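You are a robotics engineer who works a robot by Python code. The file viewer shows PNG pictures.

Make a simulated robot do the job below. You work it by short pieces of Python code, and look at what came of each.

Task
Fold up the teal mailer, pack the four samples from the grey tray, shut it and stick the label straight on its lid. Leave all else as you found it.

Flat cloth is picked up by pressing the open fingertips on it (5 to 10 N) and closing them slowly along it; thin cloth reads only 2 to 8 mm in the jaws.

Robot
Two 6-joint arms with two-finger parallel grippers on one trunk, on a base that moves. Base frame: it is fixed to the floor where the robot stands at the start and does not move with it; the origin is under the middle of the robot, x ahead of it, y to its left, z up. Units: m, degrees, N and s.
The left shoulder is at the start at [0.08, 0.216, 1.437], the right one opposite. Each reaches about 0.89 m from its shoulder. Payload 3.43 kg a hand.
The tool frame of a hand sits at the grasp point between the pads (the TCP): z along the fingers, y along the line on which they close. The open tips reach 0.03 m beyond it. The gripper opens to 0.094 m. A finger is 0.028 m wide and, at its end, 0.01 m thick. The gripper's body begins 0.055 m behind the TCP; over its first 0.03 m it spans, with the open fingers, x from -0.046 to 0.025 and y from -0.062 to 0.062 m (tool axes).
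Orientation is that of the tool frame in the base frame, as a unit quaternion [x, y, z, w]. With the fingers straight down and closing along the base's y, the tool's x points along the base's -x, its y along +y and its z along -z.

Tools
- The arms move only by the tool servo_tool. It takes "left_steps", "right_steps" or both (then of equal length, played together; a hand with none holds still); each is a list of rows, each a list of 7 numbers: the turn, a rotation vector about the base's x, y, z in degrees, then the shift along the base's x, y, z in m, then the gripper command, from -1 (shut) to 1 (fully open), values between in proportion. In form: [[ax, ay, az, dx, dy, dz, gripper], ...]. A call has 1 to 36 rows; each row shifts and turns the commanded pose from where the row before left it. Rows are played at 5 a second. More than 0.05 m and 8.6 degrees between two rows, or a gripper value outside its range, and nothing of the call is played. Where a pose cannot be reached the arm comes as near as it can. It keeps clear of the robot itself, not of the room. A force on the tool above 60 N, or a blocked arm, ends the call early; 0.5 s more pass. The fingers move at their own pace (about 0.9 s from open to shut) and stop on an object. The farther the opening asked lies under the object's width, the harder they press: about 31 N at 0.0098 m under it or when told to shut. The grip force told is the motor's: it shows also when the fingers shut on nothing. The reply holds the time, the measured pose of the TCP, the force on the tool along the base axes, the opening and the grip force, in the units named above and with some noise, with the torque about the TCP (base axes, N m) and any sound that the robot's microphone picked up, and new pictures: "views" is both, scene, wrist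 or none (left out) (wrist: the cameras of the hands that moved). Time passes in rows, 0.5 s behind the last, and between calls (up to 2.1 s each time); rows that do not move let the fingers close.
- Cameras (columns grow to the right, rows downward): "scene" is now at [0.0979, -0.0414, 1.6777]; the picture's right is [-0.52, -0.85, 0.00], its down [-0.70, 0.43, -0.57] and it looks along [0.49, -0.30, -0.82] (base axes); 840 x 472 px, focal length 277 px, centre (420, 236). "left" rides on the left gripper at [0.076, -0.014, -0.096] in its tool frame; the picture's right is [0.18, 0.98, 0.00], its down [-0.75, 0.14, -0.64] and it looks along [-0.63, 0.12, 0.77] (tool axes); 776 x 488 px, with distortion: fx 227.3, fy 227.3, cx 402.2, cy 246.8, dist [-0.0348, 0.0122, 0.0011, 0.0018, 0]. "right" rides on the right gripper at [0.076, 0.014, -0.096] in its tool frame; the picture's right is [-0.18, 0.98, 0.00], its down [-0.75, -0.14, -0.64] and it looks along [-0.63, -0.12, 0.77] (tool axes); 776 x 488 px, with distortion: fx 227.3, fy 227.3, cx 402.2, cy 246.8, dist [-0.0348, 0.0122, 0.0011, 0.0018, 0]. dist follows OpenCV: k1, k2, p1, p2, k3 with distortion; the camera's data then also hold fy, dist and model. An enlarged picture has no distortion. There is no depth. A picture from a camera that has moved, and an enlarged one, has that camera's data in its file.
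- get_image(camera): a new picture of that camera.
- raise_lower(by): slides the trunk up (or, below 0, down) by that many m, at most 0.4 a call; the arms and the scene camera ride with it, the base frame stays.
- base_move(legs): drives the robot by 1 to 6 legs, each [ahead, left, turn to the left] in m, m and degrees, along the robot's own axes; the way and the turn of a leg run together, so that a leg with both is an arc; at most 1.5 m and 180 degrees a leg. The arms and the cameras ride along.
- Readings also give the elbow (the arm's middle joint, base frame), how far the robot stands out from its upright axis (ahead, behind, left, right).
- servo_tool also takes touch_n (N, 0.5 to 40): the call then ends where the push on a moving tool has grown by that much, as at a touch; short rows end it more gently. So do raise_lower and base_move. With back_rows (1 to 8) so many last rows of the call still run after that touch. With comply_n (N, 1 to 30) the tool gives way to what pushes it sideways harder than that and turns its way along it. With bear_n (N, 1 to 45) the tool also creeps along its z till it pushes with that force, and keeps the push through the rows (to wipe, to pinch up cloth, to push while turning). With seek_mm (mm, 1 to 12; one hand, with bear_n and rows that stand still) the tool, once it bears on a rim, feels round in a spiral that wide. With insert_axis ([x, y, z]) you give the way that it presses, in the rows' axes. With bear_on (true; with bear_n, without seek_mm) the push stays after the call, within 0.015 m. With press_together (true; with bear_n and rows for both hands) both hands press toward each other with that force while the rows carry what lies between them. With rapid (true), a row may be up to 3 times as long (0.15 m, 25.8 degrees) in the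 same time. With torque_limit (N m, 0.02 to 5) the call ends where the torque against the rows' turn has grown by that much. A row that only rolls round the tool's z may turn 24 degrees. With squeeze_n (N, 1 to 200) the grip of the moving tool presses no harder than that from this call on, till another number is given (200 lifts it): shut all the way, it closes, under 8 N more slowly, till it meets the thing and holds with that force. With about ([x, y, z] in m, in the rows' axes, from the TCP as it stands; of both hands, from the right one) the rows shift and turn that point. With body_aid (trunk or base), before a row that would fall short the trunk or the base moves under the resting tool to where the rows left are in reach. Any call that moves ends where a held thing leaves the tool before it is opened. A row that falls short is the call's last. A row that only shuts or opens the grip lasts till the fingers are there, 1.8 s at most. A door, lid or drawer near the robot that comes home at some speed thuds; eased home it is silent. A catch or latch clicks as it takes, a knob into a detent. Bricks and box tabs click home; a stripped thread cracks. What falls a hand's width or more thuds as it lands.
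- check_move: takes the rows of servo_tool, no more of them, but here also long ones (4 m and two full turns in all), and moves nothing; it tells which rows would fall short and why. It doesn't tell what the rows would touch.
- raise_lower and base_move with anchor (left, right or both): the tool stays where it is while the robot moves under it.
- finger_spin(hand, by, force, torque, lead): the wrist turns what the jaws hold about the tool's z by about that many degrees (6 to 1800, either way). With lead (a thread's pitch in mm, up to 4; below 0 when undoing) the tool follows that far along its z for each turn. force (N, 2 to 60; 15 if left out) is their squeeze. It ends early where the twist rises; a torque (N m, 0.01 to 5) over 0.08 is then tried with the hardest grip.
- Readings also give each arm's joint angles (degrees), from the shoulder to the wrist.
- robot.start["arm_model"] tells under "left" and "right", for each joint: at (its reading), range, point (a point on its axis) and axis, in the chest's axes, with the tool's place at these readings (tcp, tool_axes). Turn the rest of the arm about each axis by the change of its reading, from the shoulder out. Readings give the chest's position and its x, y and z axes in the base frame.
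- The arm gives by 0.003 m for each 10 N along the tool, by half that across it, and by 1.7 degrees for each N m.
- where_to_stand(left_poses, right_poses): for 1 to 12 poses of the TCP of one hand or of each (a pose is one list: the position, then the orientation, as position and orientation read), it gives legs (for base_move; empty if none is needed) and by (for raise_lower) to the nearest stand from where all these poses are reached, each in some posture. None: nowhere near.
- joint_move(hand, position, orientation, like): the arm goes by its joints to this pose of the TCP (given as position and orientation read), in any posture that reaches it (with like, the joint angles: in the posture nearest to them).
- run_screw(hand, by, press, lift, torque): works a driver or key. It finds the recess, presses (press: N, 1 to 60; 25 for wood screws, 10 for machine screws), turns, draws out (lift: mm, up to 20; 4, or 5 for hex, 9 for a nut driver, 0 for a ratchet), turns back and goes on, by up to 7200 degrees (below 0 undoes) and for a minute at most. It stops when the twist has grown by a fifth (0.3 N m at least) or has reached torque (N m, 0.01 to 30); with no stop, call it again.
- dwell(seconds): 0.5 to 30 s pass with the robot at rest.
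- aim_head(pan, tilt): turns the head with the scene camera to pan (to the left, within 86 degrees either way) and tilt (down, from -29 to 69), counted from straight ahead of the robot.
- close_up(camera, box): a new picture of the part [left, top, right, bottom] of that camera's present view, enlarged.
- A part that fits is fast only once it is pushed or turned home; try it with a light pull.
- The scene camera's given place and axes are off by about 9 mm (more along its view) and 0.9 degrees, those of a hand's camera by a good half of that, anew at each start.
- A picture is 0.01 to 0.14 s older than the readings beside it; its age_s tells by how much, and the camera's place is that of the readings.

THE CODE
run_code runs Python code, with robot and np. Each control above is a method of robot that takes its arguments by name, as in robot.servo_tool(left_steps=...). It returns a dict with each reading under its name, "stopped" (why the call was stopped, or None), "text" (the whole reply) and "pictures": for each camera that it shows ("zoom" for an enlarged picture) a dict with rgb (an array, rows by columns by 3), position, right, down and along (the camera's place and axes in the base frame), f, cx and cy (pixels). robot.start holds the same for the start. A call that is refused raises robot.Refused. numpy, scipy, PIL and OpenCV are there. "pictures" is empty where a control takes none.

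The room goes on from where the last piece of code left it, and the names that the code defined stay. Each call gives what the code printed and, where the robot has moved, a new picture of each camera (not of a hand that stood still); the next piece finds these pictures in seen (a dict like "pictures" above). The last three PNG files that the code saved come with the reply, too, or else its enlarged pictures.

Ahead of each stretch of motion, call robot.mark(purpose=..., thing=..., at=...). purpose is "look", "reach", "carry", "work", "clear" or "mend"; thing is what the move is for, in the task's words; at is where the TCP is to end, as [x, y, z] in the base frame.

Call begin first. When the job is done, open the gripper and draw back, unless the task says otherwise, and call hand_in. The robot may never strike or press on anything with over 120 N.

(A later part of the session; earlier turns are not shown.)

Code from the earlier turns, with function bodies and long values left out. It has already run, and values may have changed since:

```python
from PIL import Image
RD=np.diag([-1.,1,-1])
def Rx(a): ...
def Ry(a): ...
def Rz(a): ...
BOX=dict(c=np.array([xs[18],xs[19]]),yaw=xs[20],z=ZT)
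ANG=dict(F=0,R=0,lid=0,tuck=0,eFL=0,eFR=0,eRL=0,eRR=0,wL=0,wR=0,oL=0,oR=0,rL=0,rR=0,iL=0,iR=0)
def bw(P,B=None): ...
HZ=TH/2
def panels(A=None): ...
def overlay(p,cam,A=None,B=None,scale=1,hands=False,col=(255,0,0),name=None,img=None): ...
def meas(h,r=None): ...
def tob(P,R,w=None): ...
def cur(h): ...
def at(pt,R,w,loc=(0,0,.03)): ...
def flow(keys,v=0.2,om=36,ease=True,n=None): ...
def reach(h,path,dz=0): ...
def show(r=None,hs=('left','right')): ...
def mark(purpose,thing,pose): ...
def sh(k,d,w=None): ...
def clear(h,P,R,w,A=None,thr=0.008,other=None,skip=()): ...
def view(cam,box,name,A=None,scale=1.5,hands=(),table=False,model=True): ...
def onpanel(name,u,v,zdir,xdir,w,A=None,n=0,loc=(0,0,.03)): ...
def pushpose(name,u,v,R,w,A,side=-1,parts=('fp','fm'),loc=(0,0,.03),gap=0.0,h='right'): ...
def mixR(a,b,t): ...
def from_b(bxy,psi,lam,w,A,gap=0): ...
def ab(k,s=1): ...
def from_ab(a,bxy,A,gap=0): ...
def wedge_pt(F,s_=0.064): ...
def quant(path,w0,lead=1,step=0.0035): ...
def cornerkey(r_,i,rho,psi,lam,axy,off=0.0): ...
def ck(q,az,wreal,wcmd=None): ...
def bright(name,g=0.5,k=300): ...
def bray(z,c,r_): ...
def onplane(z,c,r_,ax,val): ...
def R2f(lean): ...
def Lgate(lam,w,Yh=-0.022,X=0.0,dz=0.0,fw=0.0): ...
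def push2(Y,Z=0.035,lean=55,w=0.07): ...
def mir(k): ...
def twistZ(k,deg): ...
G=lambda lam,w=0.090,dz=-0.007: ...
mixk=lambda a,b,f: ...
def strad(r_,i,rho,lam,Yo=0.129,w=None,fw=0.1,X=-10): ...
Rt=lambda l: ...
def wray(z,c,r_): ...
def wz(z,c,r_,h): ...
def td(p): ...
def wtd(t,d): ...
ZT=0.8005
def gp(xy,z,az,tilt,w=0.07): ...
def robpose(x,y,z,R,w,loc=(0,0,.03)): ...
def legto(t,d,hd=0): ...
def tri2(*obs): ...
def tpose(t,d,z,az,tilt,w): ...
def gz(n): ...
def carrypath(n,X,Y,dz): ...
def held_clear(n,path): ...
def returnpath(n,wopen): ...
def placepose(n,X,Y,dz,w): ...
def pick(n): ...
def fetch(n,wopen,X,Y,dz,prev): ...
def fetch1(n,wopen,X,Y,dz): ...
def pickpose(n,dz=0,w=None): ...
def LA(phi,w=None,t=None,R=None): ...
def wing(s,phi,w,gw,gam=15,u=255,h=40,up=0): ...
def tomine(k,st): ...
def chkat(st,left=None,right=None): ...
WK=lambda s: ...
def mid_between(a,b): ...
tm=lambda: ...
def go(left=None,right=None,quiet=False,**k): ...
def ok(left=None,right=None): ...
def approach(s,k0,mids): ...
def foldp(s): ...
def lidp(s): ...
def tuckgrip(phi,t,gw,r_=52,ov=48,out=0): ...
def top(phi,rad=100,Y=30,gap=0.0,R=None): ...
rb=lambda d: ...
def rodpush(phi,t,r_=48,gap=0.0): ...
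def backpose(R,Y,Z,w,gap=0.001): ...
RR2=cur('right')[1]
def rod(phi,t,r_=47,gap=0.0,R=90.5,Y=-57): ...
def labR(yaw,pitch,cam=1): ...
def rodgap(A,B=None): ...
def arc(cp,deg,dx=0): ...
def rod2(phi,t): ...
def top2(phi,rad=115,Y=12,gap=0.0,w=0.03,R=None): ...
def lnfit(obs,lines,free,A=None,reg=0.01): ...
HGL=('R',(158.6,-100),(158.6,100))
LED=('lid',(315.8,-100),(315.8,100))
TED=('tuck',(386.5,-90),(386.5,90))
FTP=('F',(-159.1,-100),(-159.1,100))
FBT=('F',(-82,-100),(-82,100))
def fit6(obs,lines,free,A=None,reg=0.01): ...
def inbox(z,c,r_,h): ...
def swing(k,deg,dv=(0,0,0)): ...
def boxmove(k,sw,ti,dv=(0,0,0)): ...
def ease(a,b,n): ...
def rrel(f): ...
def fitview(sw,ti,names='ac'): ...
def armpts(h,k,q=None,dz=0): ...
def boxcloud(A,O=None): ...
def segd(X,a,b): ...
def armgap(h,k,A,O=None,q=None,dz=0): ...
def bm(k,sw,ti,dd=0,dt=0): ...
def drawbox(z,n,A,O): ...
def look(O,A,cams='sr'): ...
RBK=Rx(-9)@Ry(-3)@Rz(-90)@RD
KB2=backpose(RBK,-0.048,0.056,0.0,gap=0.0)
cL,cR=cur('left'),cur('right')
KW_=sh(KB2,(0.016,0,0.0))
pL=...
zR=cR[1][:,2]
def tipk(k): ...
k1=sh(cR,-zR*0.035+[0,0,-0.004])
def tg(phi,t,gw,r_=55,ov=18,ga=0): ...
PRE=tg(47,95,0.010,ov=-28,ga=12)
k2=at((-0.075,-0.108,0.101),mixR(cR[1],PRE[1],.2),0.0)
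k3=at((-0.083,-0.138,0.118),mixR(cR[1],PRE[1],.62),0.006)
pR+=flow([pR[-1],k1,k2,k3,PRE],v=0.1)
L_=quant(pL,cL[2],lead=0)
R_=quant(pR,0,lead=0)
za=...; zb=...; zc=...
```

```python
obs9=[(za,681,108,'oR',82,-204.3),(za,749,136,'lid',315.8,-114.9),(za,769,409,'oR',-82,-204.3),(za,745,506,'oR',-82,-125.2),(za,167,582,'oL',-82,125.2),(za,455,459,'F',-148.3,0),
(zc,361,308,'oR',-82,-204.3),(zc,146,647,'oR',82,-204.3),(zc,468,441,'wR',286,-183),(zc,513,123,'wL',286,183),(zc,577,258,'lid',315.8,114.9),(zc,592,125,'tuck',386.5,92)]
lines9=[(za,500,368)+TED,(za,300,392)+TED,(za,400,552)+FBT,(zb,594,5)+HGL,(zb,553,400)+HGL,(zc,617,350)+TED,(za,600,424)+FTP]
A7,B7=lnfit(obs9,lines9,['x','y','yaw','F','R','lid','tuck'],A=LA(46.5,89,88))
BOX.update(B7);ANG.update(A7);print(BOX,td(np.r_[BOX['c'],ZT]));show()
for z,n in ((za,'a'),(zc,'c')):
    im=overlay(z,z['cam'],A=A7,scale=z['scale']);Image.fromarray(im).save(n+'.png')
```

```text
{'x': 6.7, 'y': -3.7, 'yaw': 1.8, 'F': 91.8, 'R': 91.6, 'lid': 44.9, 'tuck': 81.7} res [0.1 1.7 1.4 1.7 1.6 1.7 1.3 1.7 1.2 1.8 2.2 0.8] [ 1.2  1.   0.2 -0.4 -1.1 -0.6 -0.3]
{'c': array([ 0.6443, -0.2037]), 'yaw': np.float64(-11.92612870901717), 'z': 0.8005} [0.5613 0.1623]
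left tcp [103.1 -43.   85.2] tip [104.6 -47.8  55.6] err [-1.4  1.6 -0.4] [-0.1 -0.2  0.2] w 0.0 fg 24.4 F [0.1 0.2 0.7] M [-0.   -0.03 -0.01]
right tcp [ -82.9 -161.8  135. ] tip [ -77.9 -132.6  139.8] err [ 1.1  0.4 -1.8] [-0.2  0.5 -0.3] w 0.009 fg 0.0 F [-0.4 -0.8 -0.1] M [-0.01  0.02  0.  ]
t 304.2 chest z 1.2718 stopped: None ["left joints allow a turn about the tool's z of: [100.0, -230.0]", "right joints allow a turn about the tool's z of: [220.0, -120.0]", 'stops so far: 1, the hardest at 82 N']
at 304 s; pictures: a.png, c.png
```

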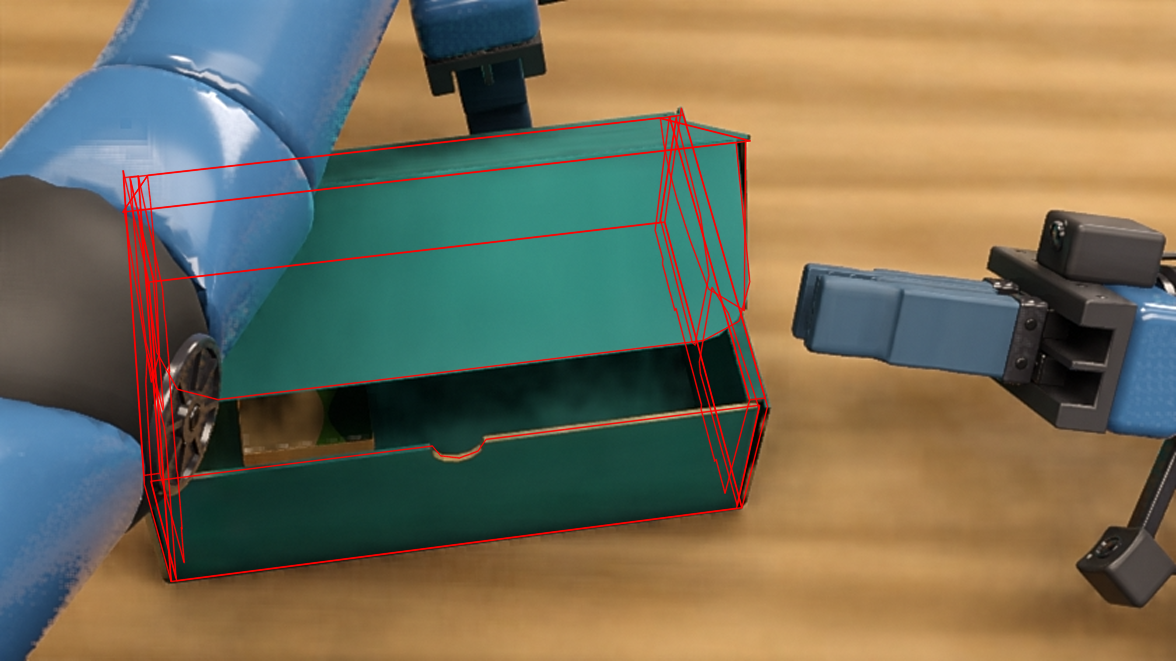

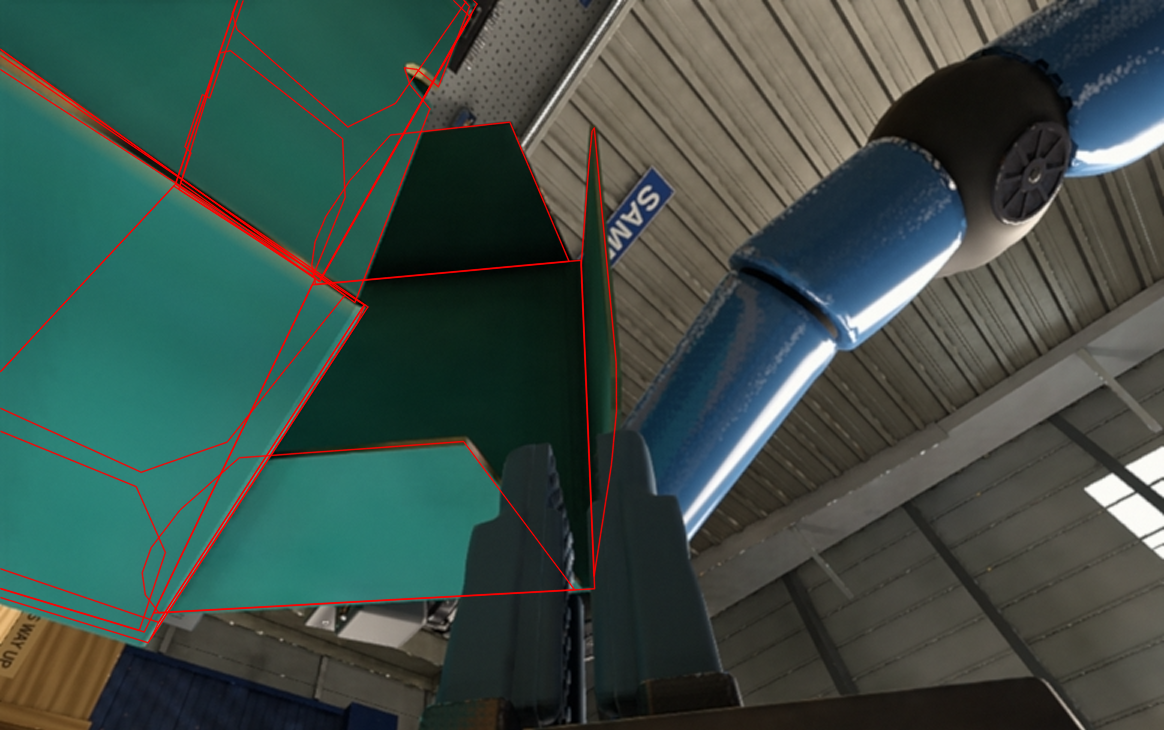

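```python
RW=91.6;PH=46.5
G0=tg(PH,81.7,0.012,r_=53,ov=19,ga=12)
pA=flow([cur('right'),tg(PH,81.7,0.013,r_=53,ov=-12,ga=12),tg(PH,81.7,0.013,r_=53,ov=4,ga=12),G0],v=0.07)
for k in pA: print((tipk(k)*1e3).round(),clear('right',*k,A=LA(PH,89,81.7),thr=0.008))
seq=[(PH,81.7),(51,62),(55.5,40),(59,18),(60,7)]
pB=flow([tg(p,t,0,r_=53,ov=19,ga=12) for p,t in seq],v=0.1,om=34)
print(len(pB),reach('right',pA+pB),[armgap('left',cur('left'),LA(p,89,t))[:2] for p,t in seq],[clear('right',*tg(p,t,0.003,r_=53,ov=19,ga=12),A=LA(p,89,t),thr=0.01,skip=('tuck',)) for p,t in seq])
mark('mend','tuck flap of the teal mailer (pinch it to restore its spring)',G0)
R_=quant(pA,0.010,lead=0);R_=[(k[0],k[1],0.0135) for k in pA]
if ok(right=R_):
    go(right=R_)
    zc=view('right',[300,110,510,290],'c',A=LA(PH,89,81.7),scale=1.5);bright('c',0.6,290)
```

```text
[ -78. -132.  146.] {}
[ -76. -125.  153.] {}
[ -76. -113.  153.] {'fp-tuck': 6.4, 'fm-tuck': 6.4}
[-76. -97. 153.] {'fp-tuck': 5.1, 'fm-tuck': 5.1}
[-76. -90. 153.] {'fp-tuck': 4.8, 'fm-tuck': 4.8, 'fm-wR': 8.0}
11 {'bad': [], 'lo': array([  12.,   12.,   69.,   89., -106.,  -45.]), 'hi': array([  17.,   21.,   96.,   99., -100.,   41.]), 'step': np.float64(9.0)} [(99, 'fore-tuck'), (108, 'fore-tuck'), (117, 'fore-lid'), (111, 'elb-tuck'), (101, 'elb-tuck')] [{}, {}, {}, {}, {}]
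every row is in reach
left tcp [103.2 -43.1  85.2] tip [104.8 -47.9  55.6] err [-1.3  1.6 -0.4] [-0.1 -0.2  0.3] w 0.0 fg 24.2 F [0.4 0.3 0.3] M [0.02 0.01 0.01]
right tcp [ -81.8 -121.1  147.9] tip [-76.7 -91.8 151.6] err [-1.  -1.2 -1.4] [-0.3  0.2 -0.3] w 0.0131 fg 0.0 F [0.8 0.9 0.6] M [-0.01  0.04 -0.03]
t 305.6 chest z 1.2718 stopped: None ["right joints allow a turn about the tool's z of: [200.0, -140.0]", 'stops so far: 1, the hardest at 82 N']
at 306 s; pictures: scene, right, c.png
```

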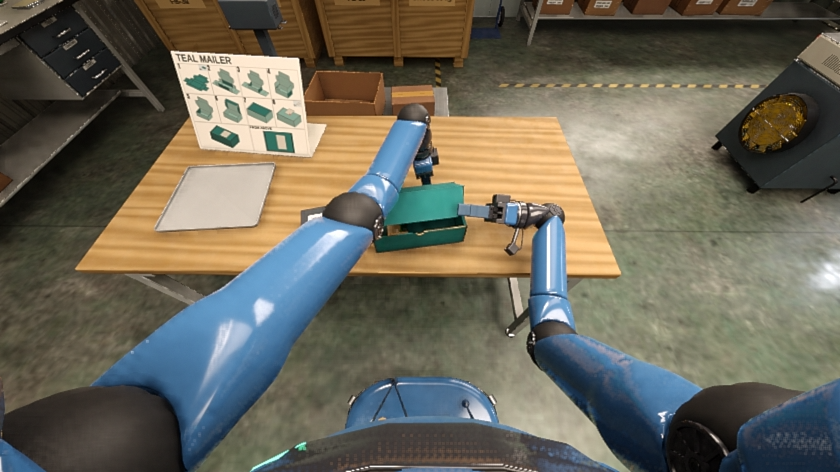

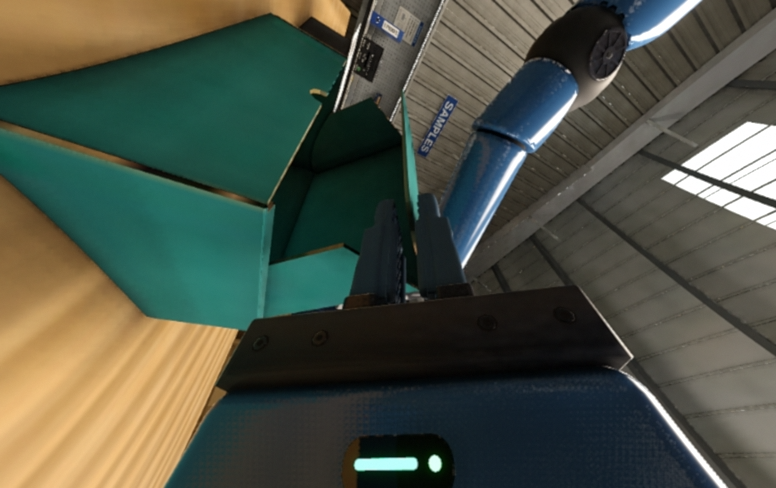

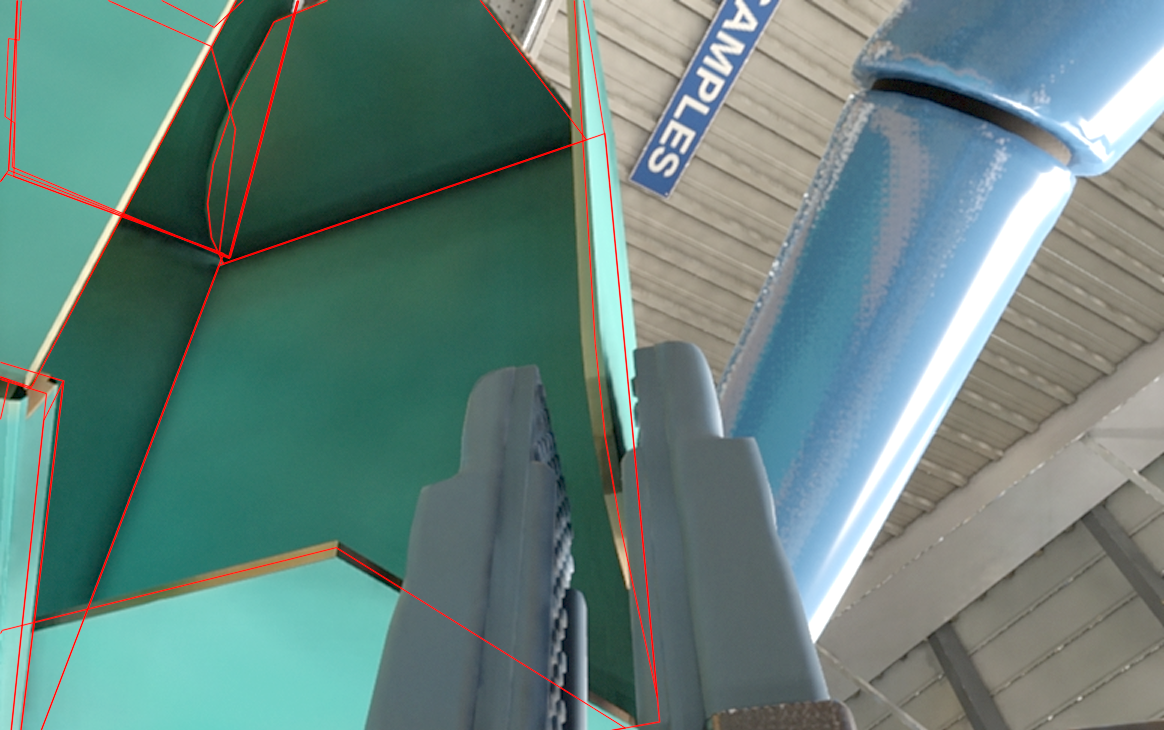

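```python
cx=np.array([0.001,0.0012,0.0014])
def TG(p,t,w=0): return sh(tg(p,t,w,r_=53,ov=19,ga=12),cx)
pB=[TG(PH,81.7,0),TG(PH,81.7,0),TG(PH,81.7,0)]+flow([TG(PH,81.7),TG(51,62),TG(55.5,42),TG(57.5,28)],v=0.1,om=34)
pB+= [pB[-1]]*2
mark('mend','tuck flap of the teal mailer (bend it back out)',pB[-1])
if ok(right=pB):
    go(right=pB)
    Ax=LA(57.5,89,28)
    za=view('scene',[380,165,500,265],'a',A=Ax,scale=1.4)
    zc=view('right',[200,40,620,304],'c',A=Ax,scale=1.5);bright('c',0.7,270)
```

```text
every row is in reach
left tcp [103.  -43.2  85.1] tip [104.6 -48.   55.5] err [-1.4  1.4 -0.5] [-0.1 -0.2  0.3] w 0.0 fg 23.9 F [-0.2  0.7  0.1] M [-0.01 -0.01 -0.01]
right tcp [-111.6 -118.7  167.3] tip [-105.5  -89.3  166.7] err [-0.8 -0.1 -1. ] [-0.2 -0.2  0.2] w 0.0019 fg 31.6 F [-0.8  0.7  0.5] M [ 0.15 -0.16  0.04]
t 308.4 chest z 1.2717 stopped: None ["right joints allow a turn about the tool's z of: [150.0, -190.0]", 'stops so far: 1, the hardest at 82 N']
at 308 s; pictures: scene, right, a.png, c.png
```

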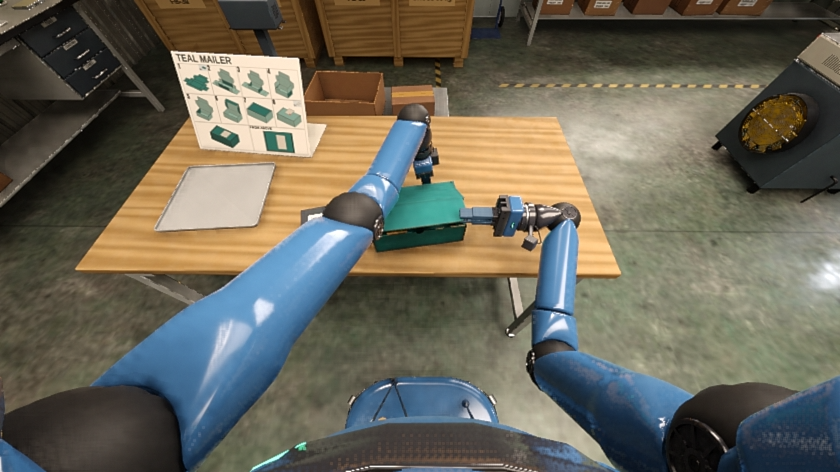

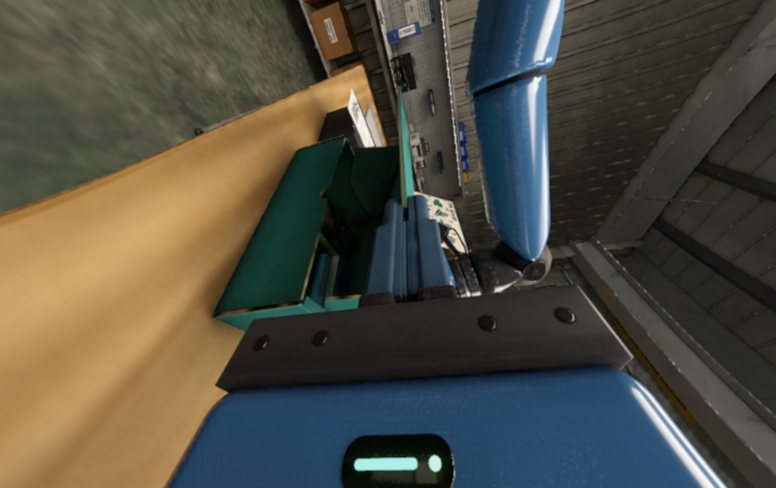

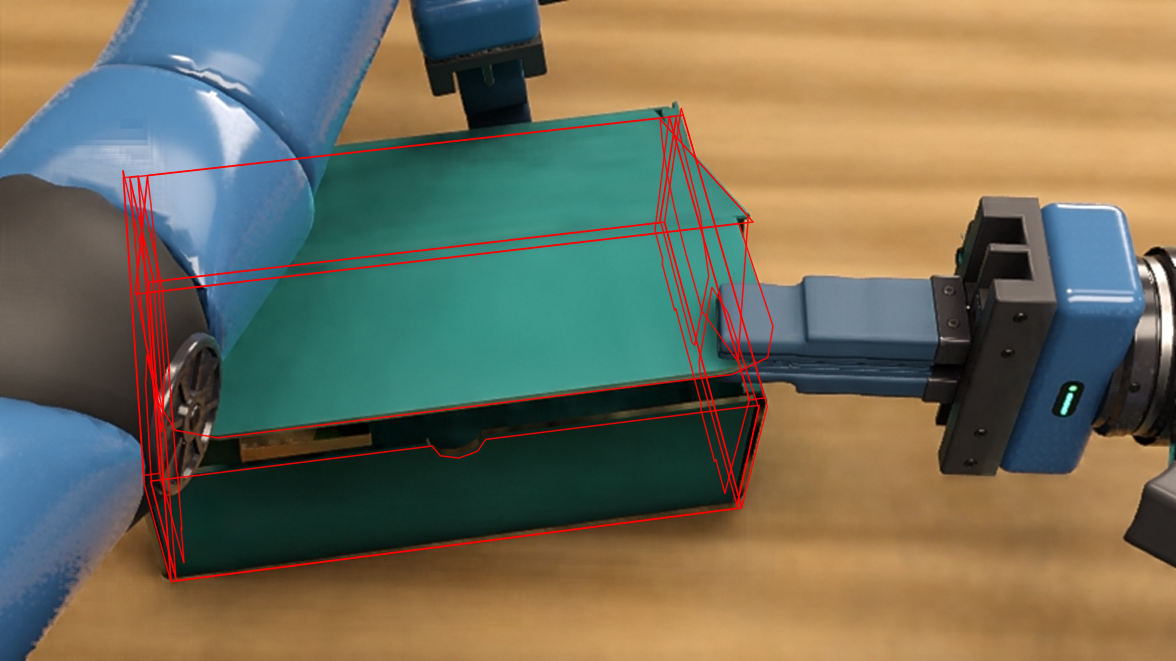

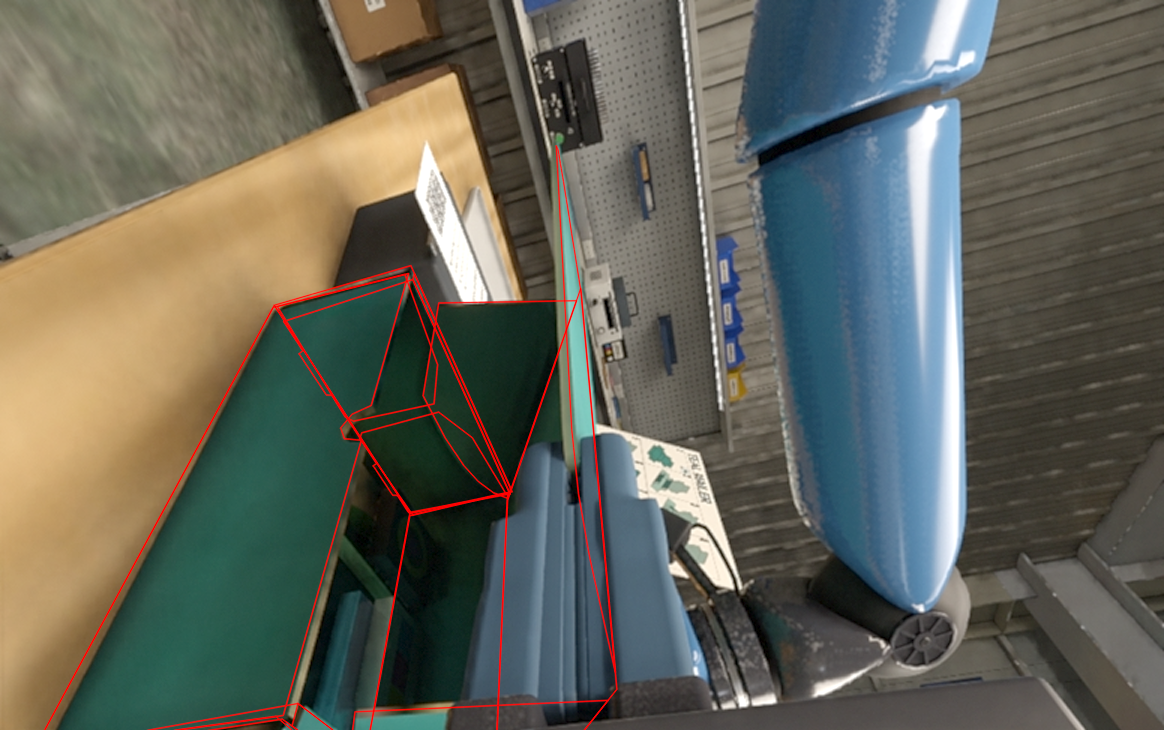

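```python
pC=flow([cur('right'),TG(59,43),TG(60,58)],v=0.1,om=34)
GO=TG(60,58,0.012)
RR3=RR2.copy()
def rod3(phi,t,r_=31,gap=0.0,Y=-56): return sh(pushpose('tuck',315.8+r_,Y,RR3,0.0,LA(phi,89,t),side=-1,loc=(-0.014,-0.012,.03),gap=gap,h='right'),(0.002,0.002,0.001))
KE=rod3(59,54,gap=0.004)
OUT=sh(tg(60,58,0.012,r_=53,ov=-10,ga=12),cx)
mid=(np.array([KE[0][0]+0.0,OUT[0][1]-0.002,KE[0][2]+0.001]),mixR(OUT[1],RR3,.7),0.0)
pD=flow([GO,sh(tg(60,58,0.012,r_=53,ov=4,ga=12),cx),OUT,(mid[0]*.6+OUT[0]*.4+[0,-0.003,0],mixR(OUT[1],RR3,.4),0.004),sh(mid,(0,0.008,0)),KE],v=0.11)
for k in pD: print((tipk(k)*1e3).round(),round(k[2],3),[clear('right',*k,A=LA(p,89,t),thr=0.006) for p,t in ((60,58),(58,54))])
R_=pC+[GO,GO]+quant(pD,0.012,lead=0)
print(len(R_),reach('right',R_))
```

```text
[-102.  -99.  133.] 0.012 [{'fp-tuck': 5.6, 'fm-tuck': 4.0}, {'fp-tuck': -1.1}]
[-102. -119.  133.] 0.012 [{}, {}]
[-100. -122.  154.] 0.003 [{}, {}]
[-100. -106.  164.] 0.0 [{}, {}]
[-100.  -87.  164.] 0.0 [{}, {'fm-tuck': 5.8}]
[-100.  -64.  163.] 0.0 [{}, {'fm-tuck': 2.5}]
[-100.  -52.  162.] 0.0 [{}, {'fm-tuck': 1.9}]
15 {'bad': [], 'lo': array([   9.,   12.,   78.,   92., -106.,  -23.]), 'hi': array([ 17.,  16.,  92.,  96., -99.,  16.]), 'step': np.float64(11.0)}
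at 308 s; pictures: none, as the robot has not moved
```

```python
KE=rod3(59,54,gap=0.006)
mid=(np.array([KE[0][0]-0.001,OUT[0][1]-0.002,KE[0][2]+0.002]),mixR(OUT[1],RR3,.7),0.0)
pD=flow([GO,sh(tg(60,58,0.012,r_=53,ov=4,ga=12),cx),OUT,(mid[0]*.6+OUT[0]*.4+[0,-0.003,0],mixR(OUT[1],RR3,.4),0.004),sh(mid,(0,0.008,0)),KE],v=0.10)
R_=pC+[GO,GO]+quant(pD,0.012,lead=1)
print([round(k[2],4) for k in R_])
mark('mend','tuck flap of the teal mailer',KE)
if ok(right=R_):
    go(right=R_)
    Ax=LA(59,89,58)
    za=view('scene',[380,165,500,265],'a',A=Ax,scale=1.4)
    zc=view('right',[200,40,620,304],'c',A=Ax,scale=1.5);bright('c',0.7,270)
    zb=view('left',None,'b',A=Ax,scale=1.5)
```

```text
[0.0, 0.0, 0.0, 0.0, 0.0, 0.0, 0.012, 0.012, 0.012, 0.0061, 0.0, 0.0, 0.0, 0.0, 0.0, 0.0]
every row is in reach
left tcp [103.  -43.2  85.1] tip [104.6 -48.   55.5] err [-1.4  1.4 -0.5] [-0.1 -0.2  0.3] w 0.0 fg 24.3 F [0.5 0.6 0.5] M [-0.04 -0.01  0.01]
right tcp [-105.7  -82.5  163.4] tip [-101.6  -52.8  163.1] err [-0.6 -1.  -0.9] [-0.3 -0.  -0.1] w 0.0019 fg 30.9 F [-0.3 -0.8  1.2] M [ 0.04 -0.13  0.01]
t 312.4 chest z 1.2718 stopped: None ["right joints allow a turn about the tool's z of: [170.0, -170.0]", 'stops so far: 1, the hardest at 82 N']
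at 312 s; pictures: scene, right, a.png, c.png, b.png
```

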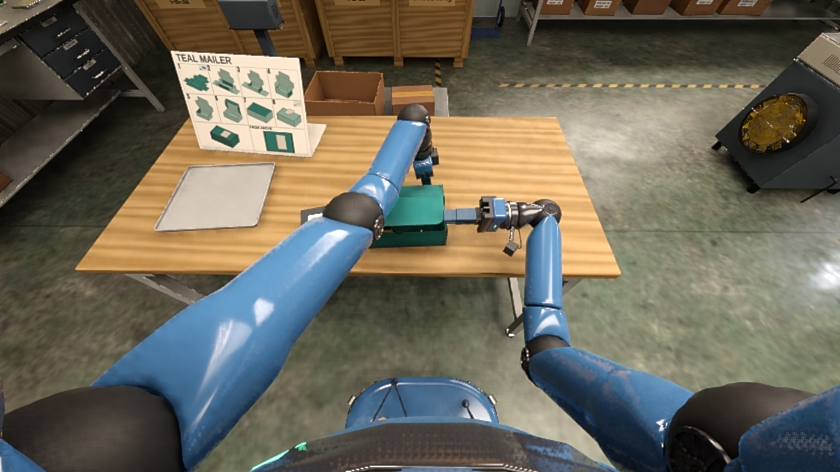

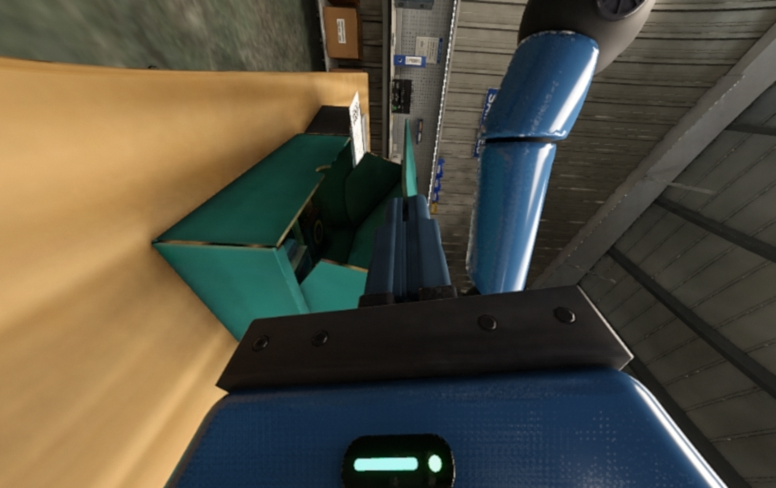

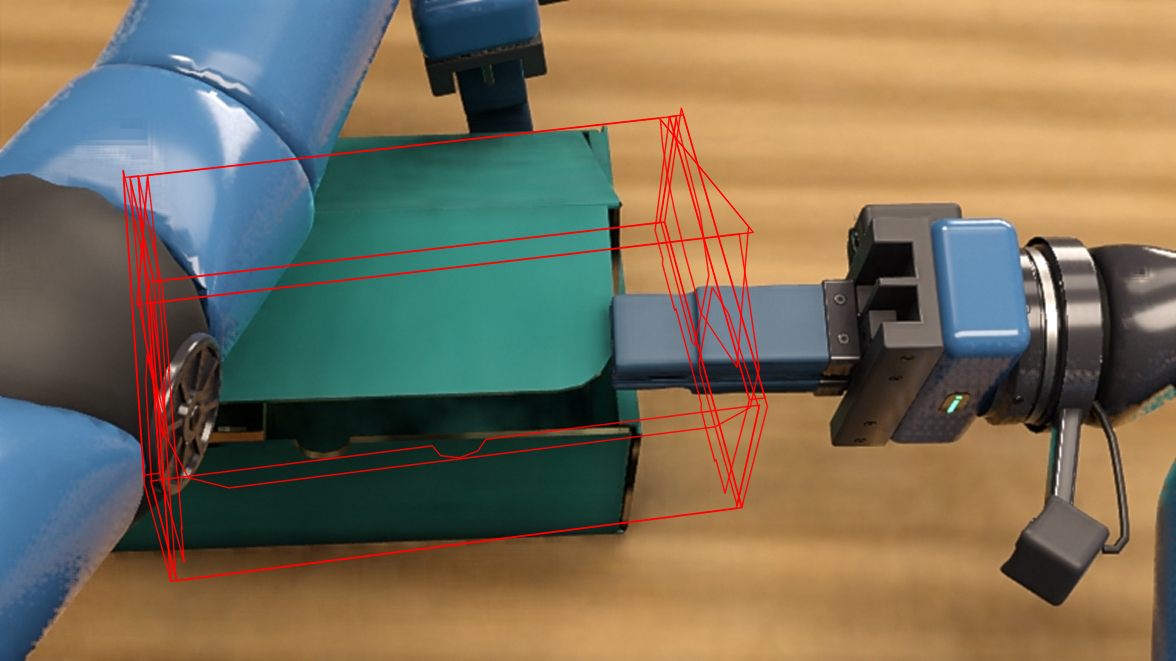

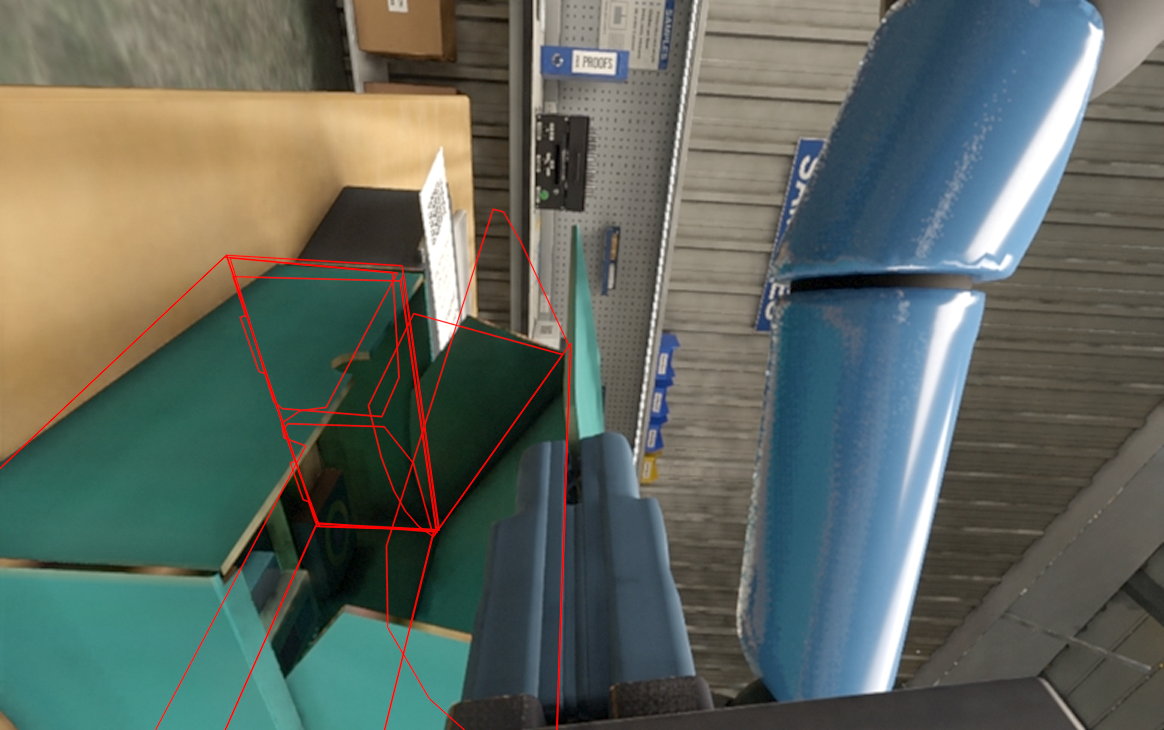

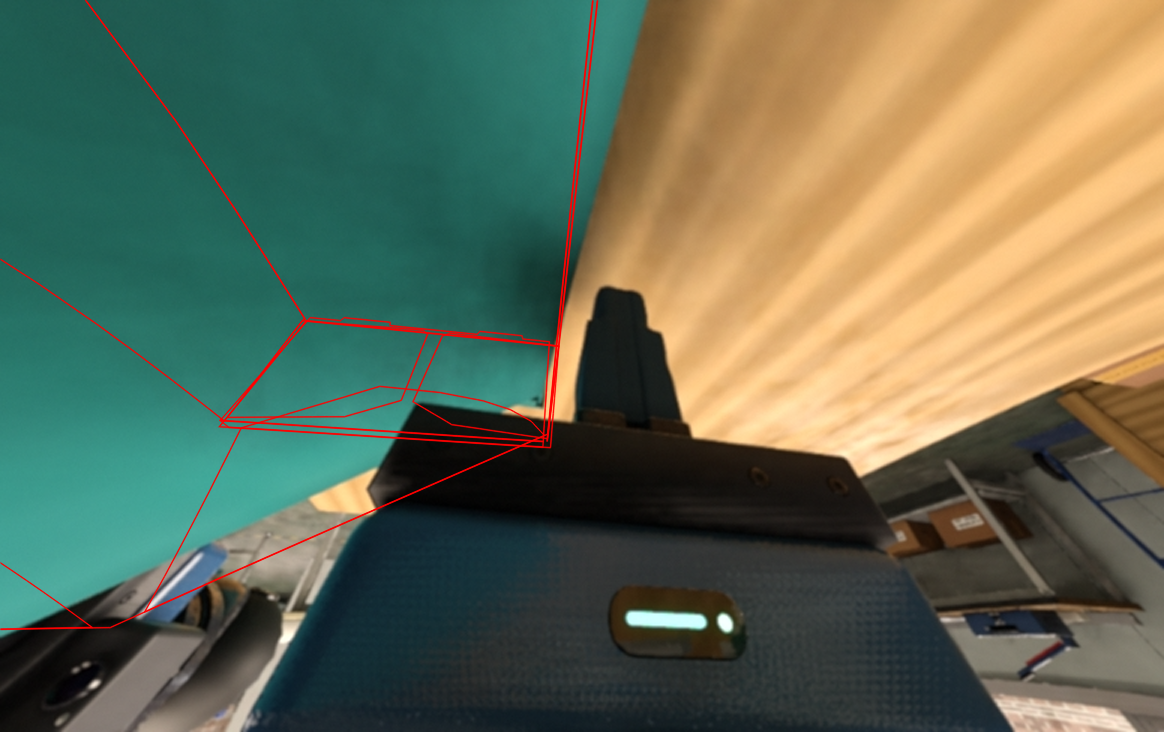

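```python
zd=view('scene',[290,180,470,270],'d',model=False,scale=1.5)
obs10=[(za,606,128,'oR',82,-204.3),(za,621,205,'lid',315.8,-114.9),(za,640,434,'oR',-82,-204.3),(za,626,530,'oR',-82,-125.2),(za,322,453,'F',-148.3,0),
(zc,222,574,'oR',-82,-204.3),(zc,345,606,'wR',286,-183),(zc,468,316,'wL',286,183),(zc,575,228,'tuck',386.5,92),(zc,424,272,'oL',-82,204.3),(zc,275,266,'oL',-82,125.2)]
lines10=[(za,500,395)+TED,(za,250,401)+TED,(za,150,549)+FBT,(za,500,536)+FBT,(zb,645,5)+HGL,(zb,550,380)+HGL,(za,500,433)+FTP,(za,400,208)+LED]
BOX['c']=BOX['c']+0.04*Rz(BOX['yaw'])[:2,1];BOX['yaw']-=5
A8,B8=lnfit(obs10,lines10,['x','y','yaw','F','R','lid','tuck'],A=LA(55,89,45))
BOX.update(B8);ANG.update(A8);print(BOX,td(np.r_[BOX['c'],ZT]));show()
for s in ((-82,-126),(-82,126),(82,126),(82,-126)): print(s,td(bw(np.r_[s,0]/1e3)).round(3))
for z,n in ((za,'a'),(zc,'c')):
    im=overlay(z,z['cam'],A=A8,scale=z['scale']);Image.fromarray(im).save(n+'.png')
pl,Rp,tt=panels(A8)['tuck'];P,R,w=tob(*meas('right'));print('tip in tuck',((P+R[:,2]*.03-tt)@Rp*1e3-[315.8,0,HZ*1e3]).round(1),(Rp.T@R).round(2))
```

```text
{'x': 9.1, 'y': 2.2, 'yaw': -1.3, 'F': 92.5, 'R': 91.5, 'lid': 50.8, 'tuck': 51.2} res [0.9 0.8 1.  1.5 1.8 0.5 1.8 0.7 1.1 1.9 3.1] [ 1.6  1.   0.6 -0.1 -0.6 -2.3  0.2 -1.9]
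{'c': array([ 0.6617, -0.1624]), 'yaw': np.float64(-18.22608261529692), 'z': 0.8005} [0.606  0.1638]
left tcp [103.6 -76.3  85.1] tip [105.7 -80.9  55.5] err [-1.6  1.3 -0.5] [-0.1 -0.2  0.3] w 0.0 fg 24.3 F [0.4 0.7 0.5] M [-0.04 -0.01  0.01]
right tcp [ -99.5 -138.2  163.4] tip [ -98.8 -108.3  163.1] err [-0.5 -1.  -0.9] [-0.3 -0.1 -0.1] w 0.0019 fg 30.9 F [-0.3 -0.8  1.2] M [ 0.05 -0.12  0.01]
t 312.4 chest z 1.2718 stopped: None ["right joints allow a turn about the tool's z of: [170.0, -170.0]", 'stops so far: 1, the hardest at 82 N']
(-82, -126) [0.476 0.088]
(-82, 126) [0.728 0.076]
(82, 126) [0.736 0.24 ]
(82, -126) [0.484 0.252]
tip in tuck [  55.5 -108.3   -2.1] [[ 1.   -0.01 -0.02]
 [ 0.02  0.01  1.  ]
 [-0.   -1.    0.01]]
at 312 s; pictures: d.png, a.png, c.png
```

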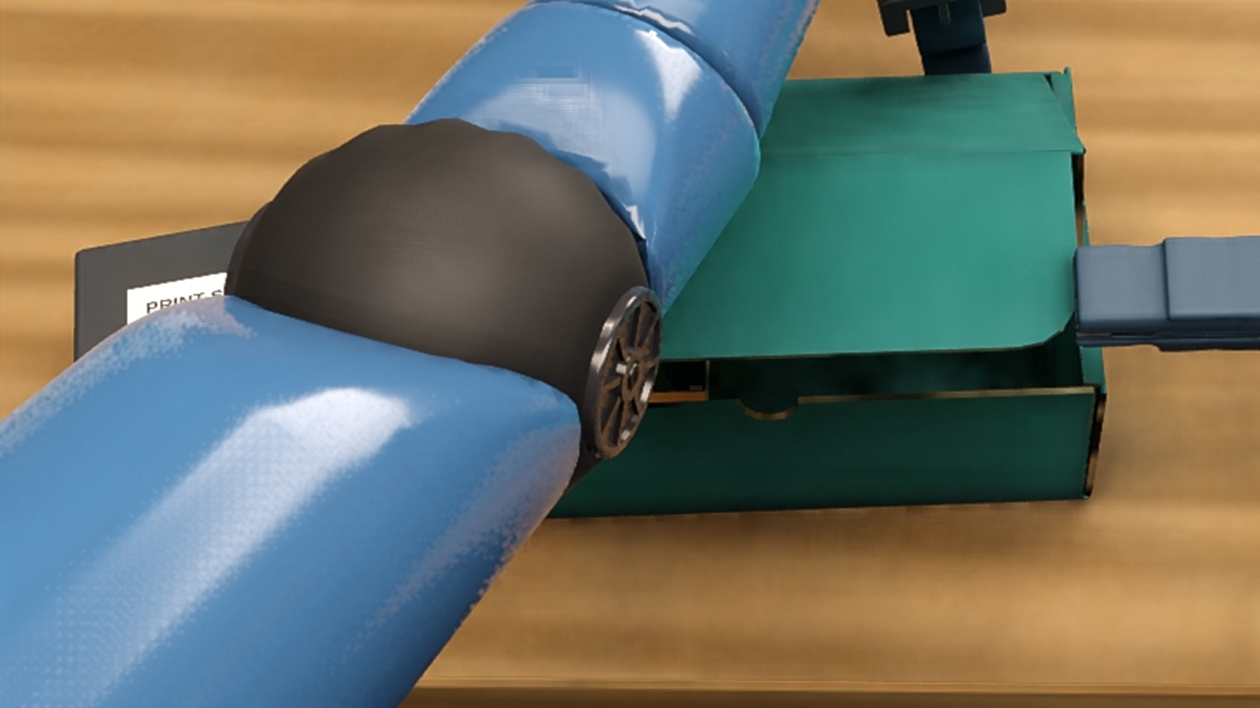

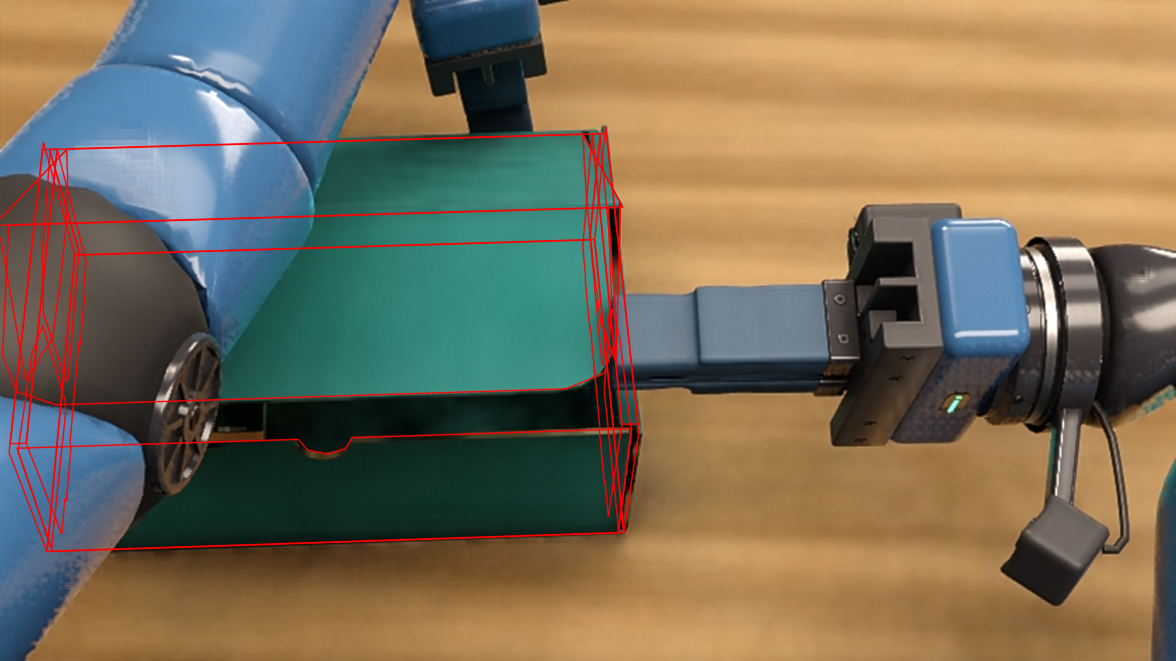

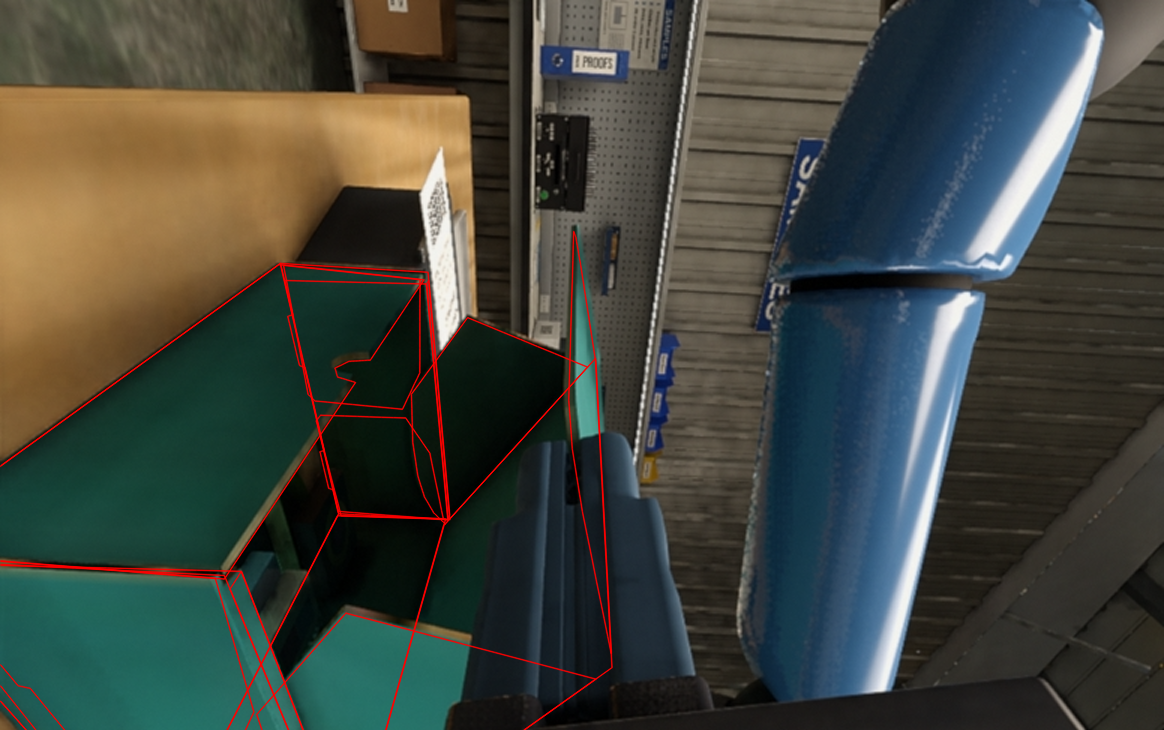

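```python
cR=cur('right')
pR=[sh(cR,(0,0,0),0.008),sh(cR,(0,-0.005,0),0.008),sh(cR,(0,-0.010,0.002),0.008)]
mark('clear','tuck flap of the teal mailer',pR[-1])
if ok(right=pR):
    go(right=pR)
    Ax=LA(52.3,89,60)
    za=view('scene',[360,165,480,265],'a',A=Ax,scale=1.4)
    zc=view('right',[200,40,620,304],'c',A=Ax,scale=1.5);bright('c',0.7,270)
```

```text
every row is in reach
left tcp [103.8 -76.5  84.9] tip [105.8 -81.   55.3] err [-1.4  1.1 -0.7] [-0.1 -0.2  0.3] w 0.0 fg 24.4 F [1.1 1.2 0.7] M [ 0.   -0.01  0.  ]
right tcp [-100.1 -148.9  165.2] tip [ -99.4 -118.9  164.9] err [-1.1 -1.7 -1.1] [-0.3  0.4 -0.1] w 0.0081 fg 0.0 F [ 1.  -0.4  0.8] M [-0.   -0.02  0.01]
t 313.7 chest z 1.2718 stopped: None ["right joints allow a turn about the tool's z of: [170.0, -170.0]", 'stops so far: 1, the hardest at 82 N']
at 314 s; pictures: scene, right, a.png, c.png
```

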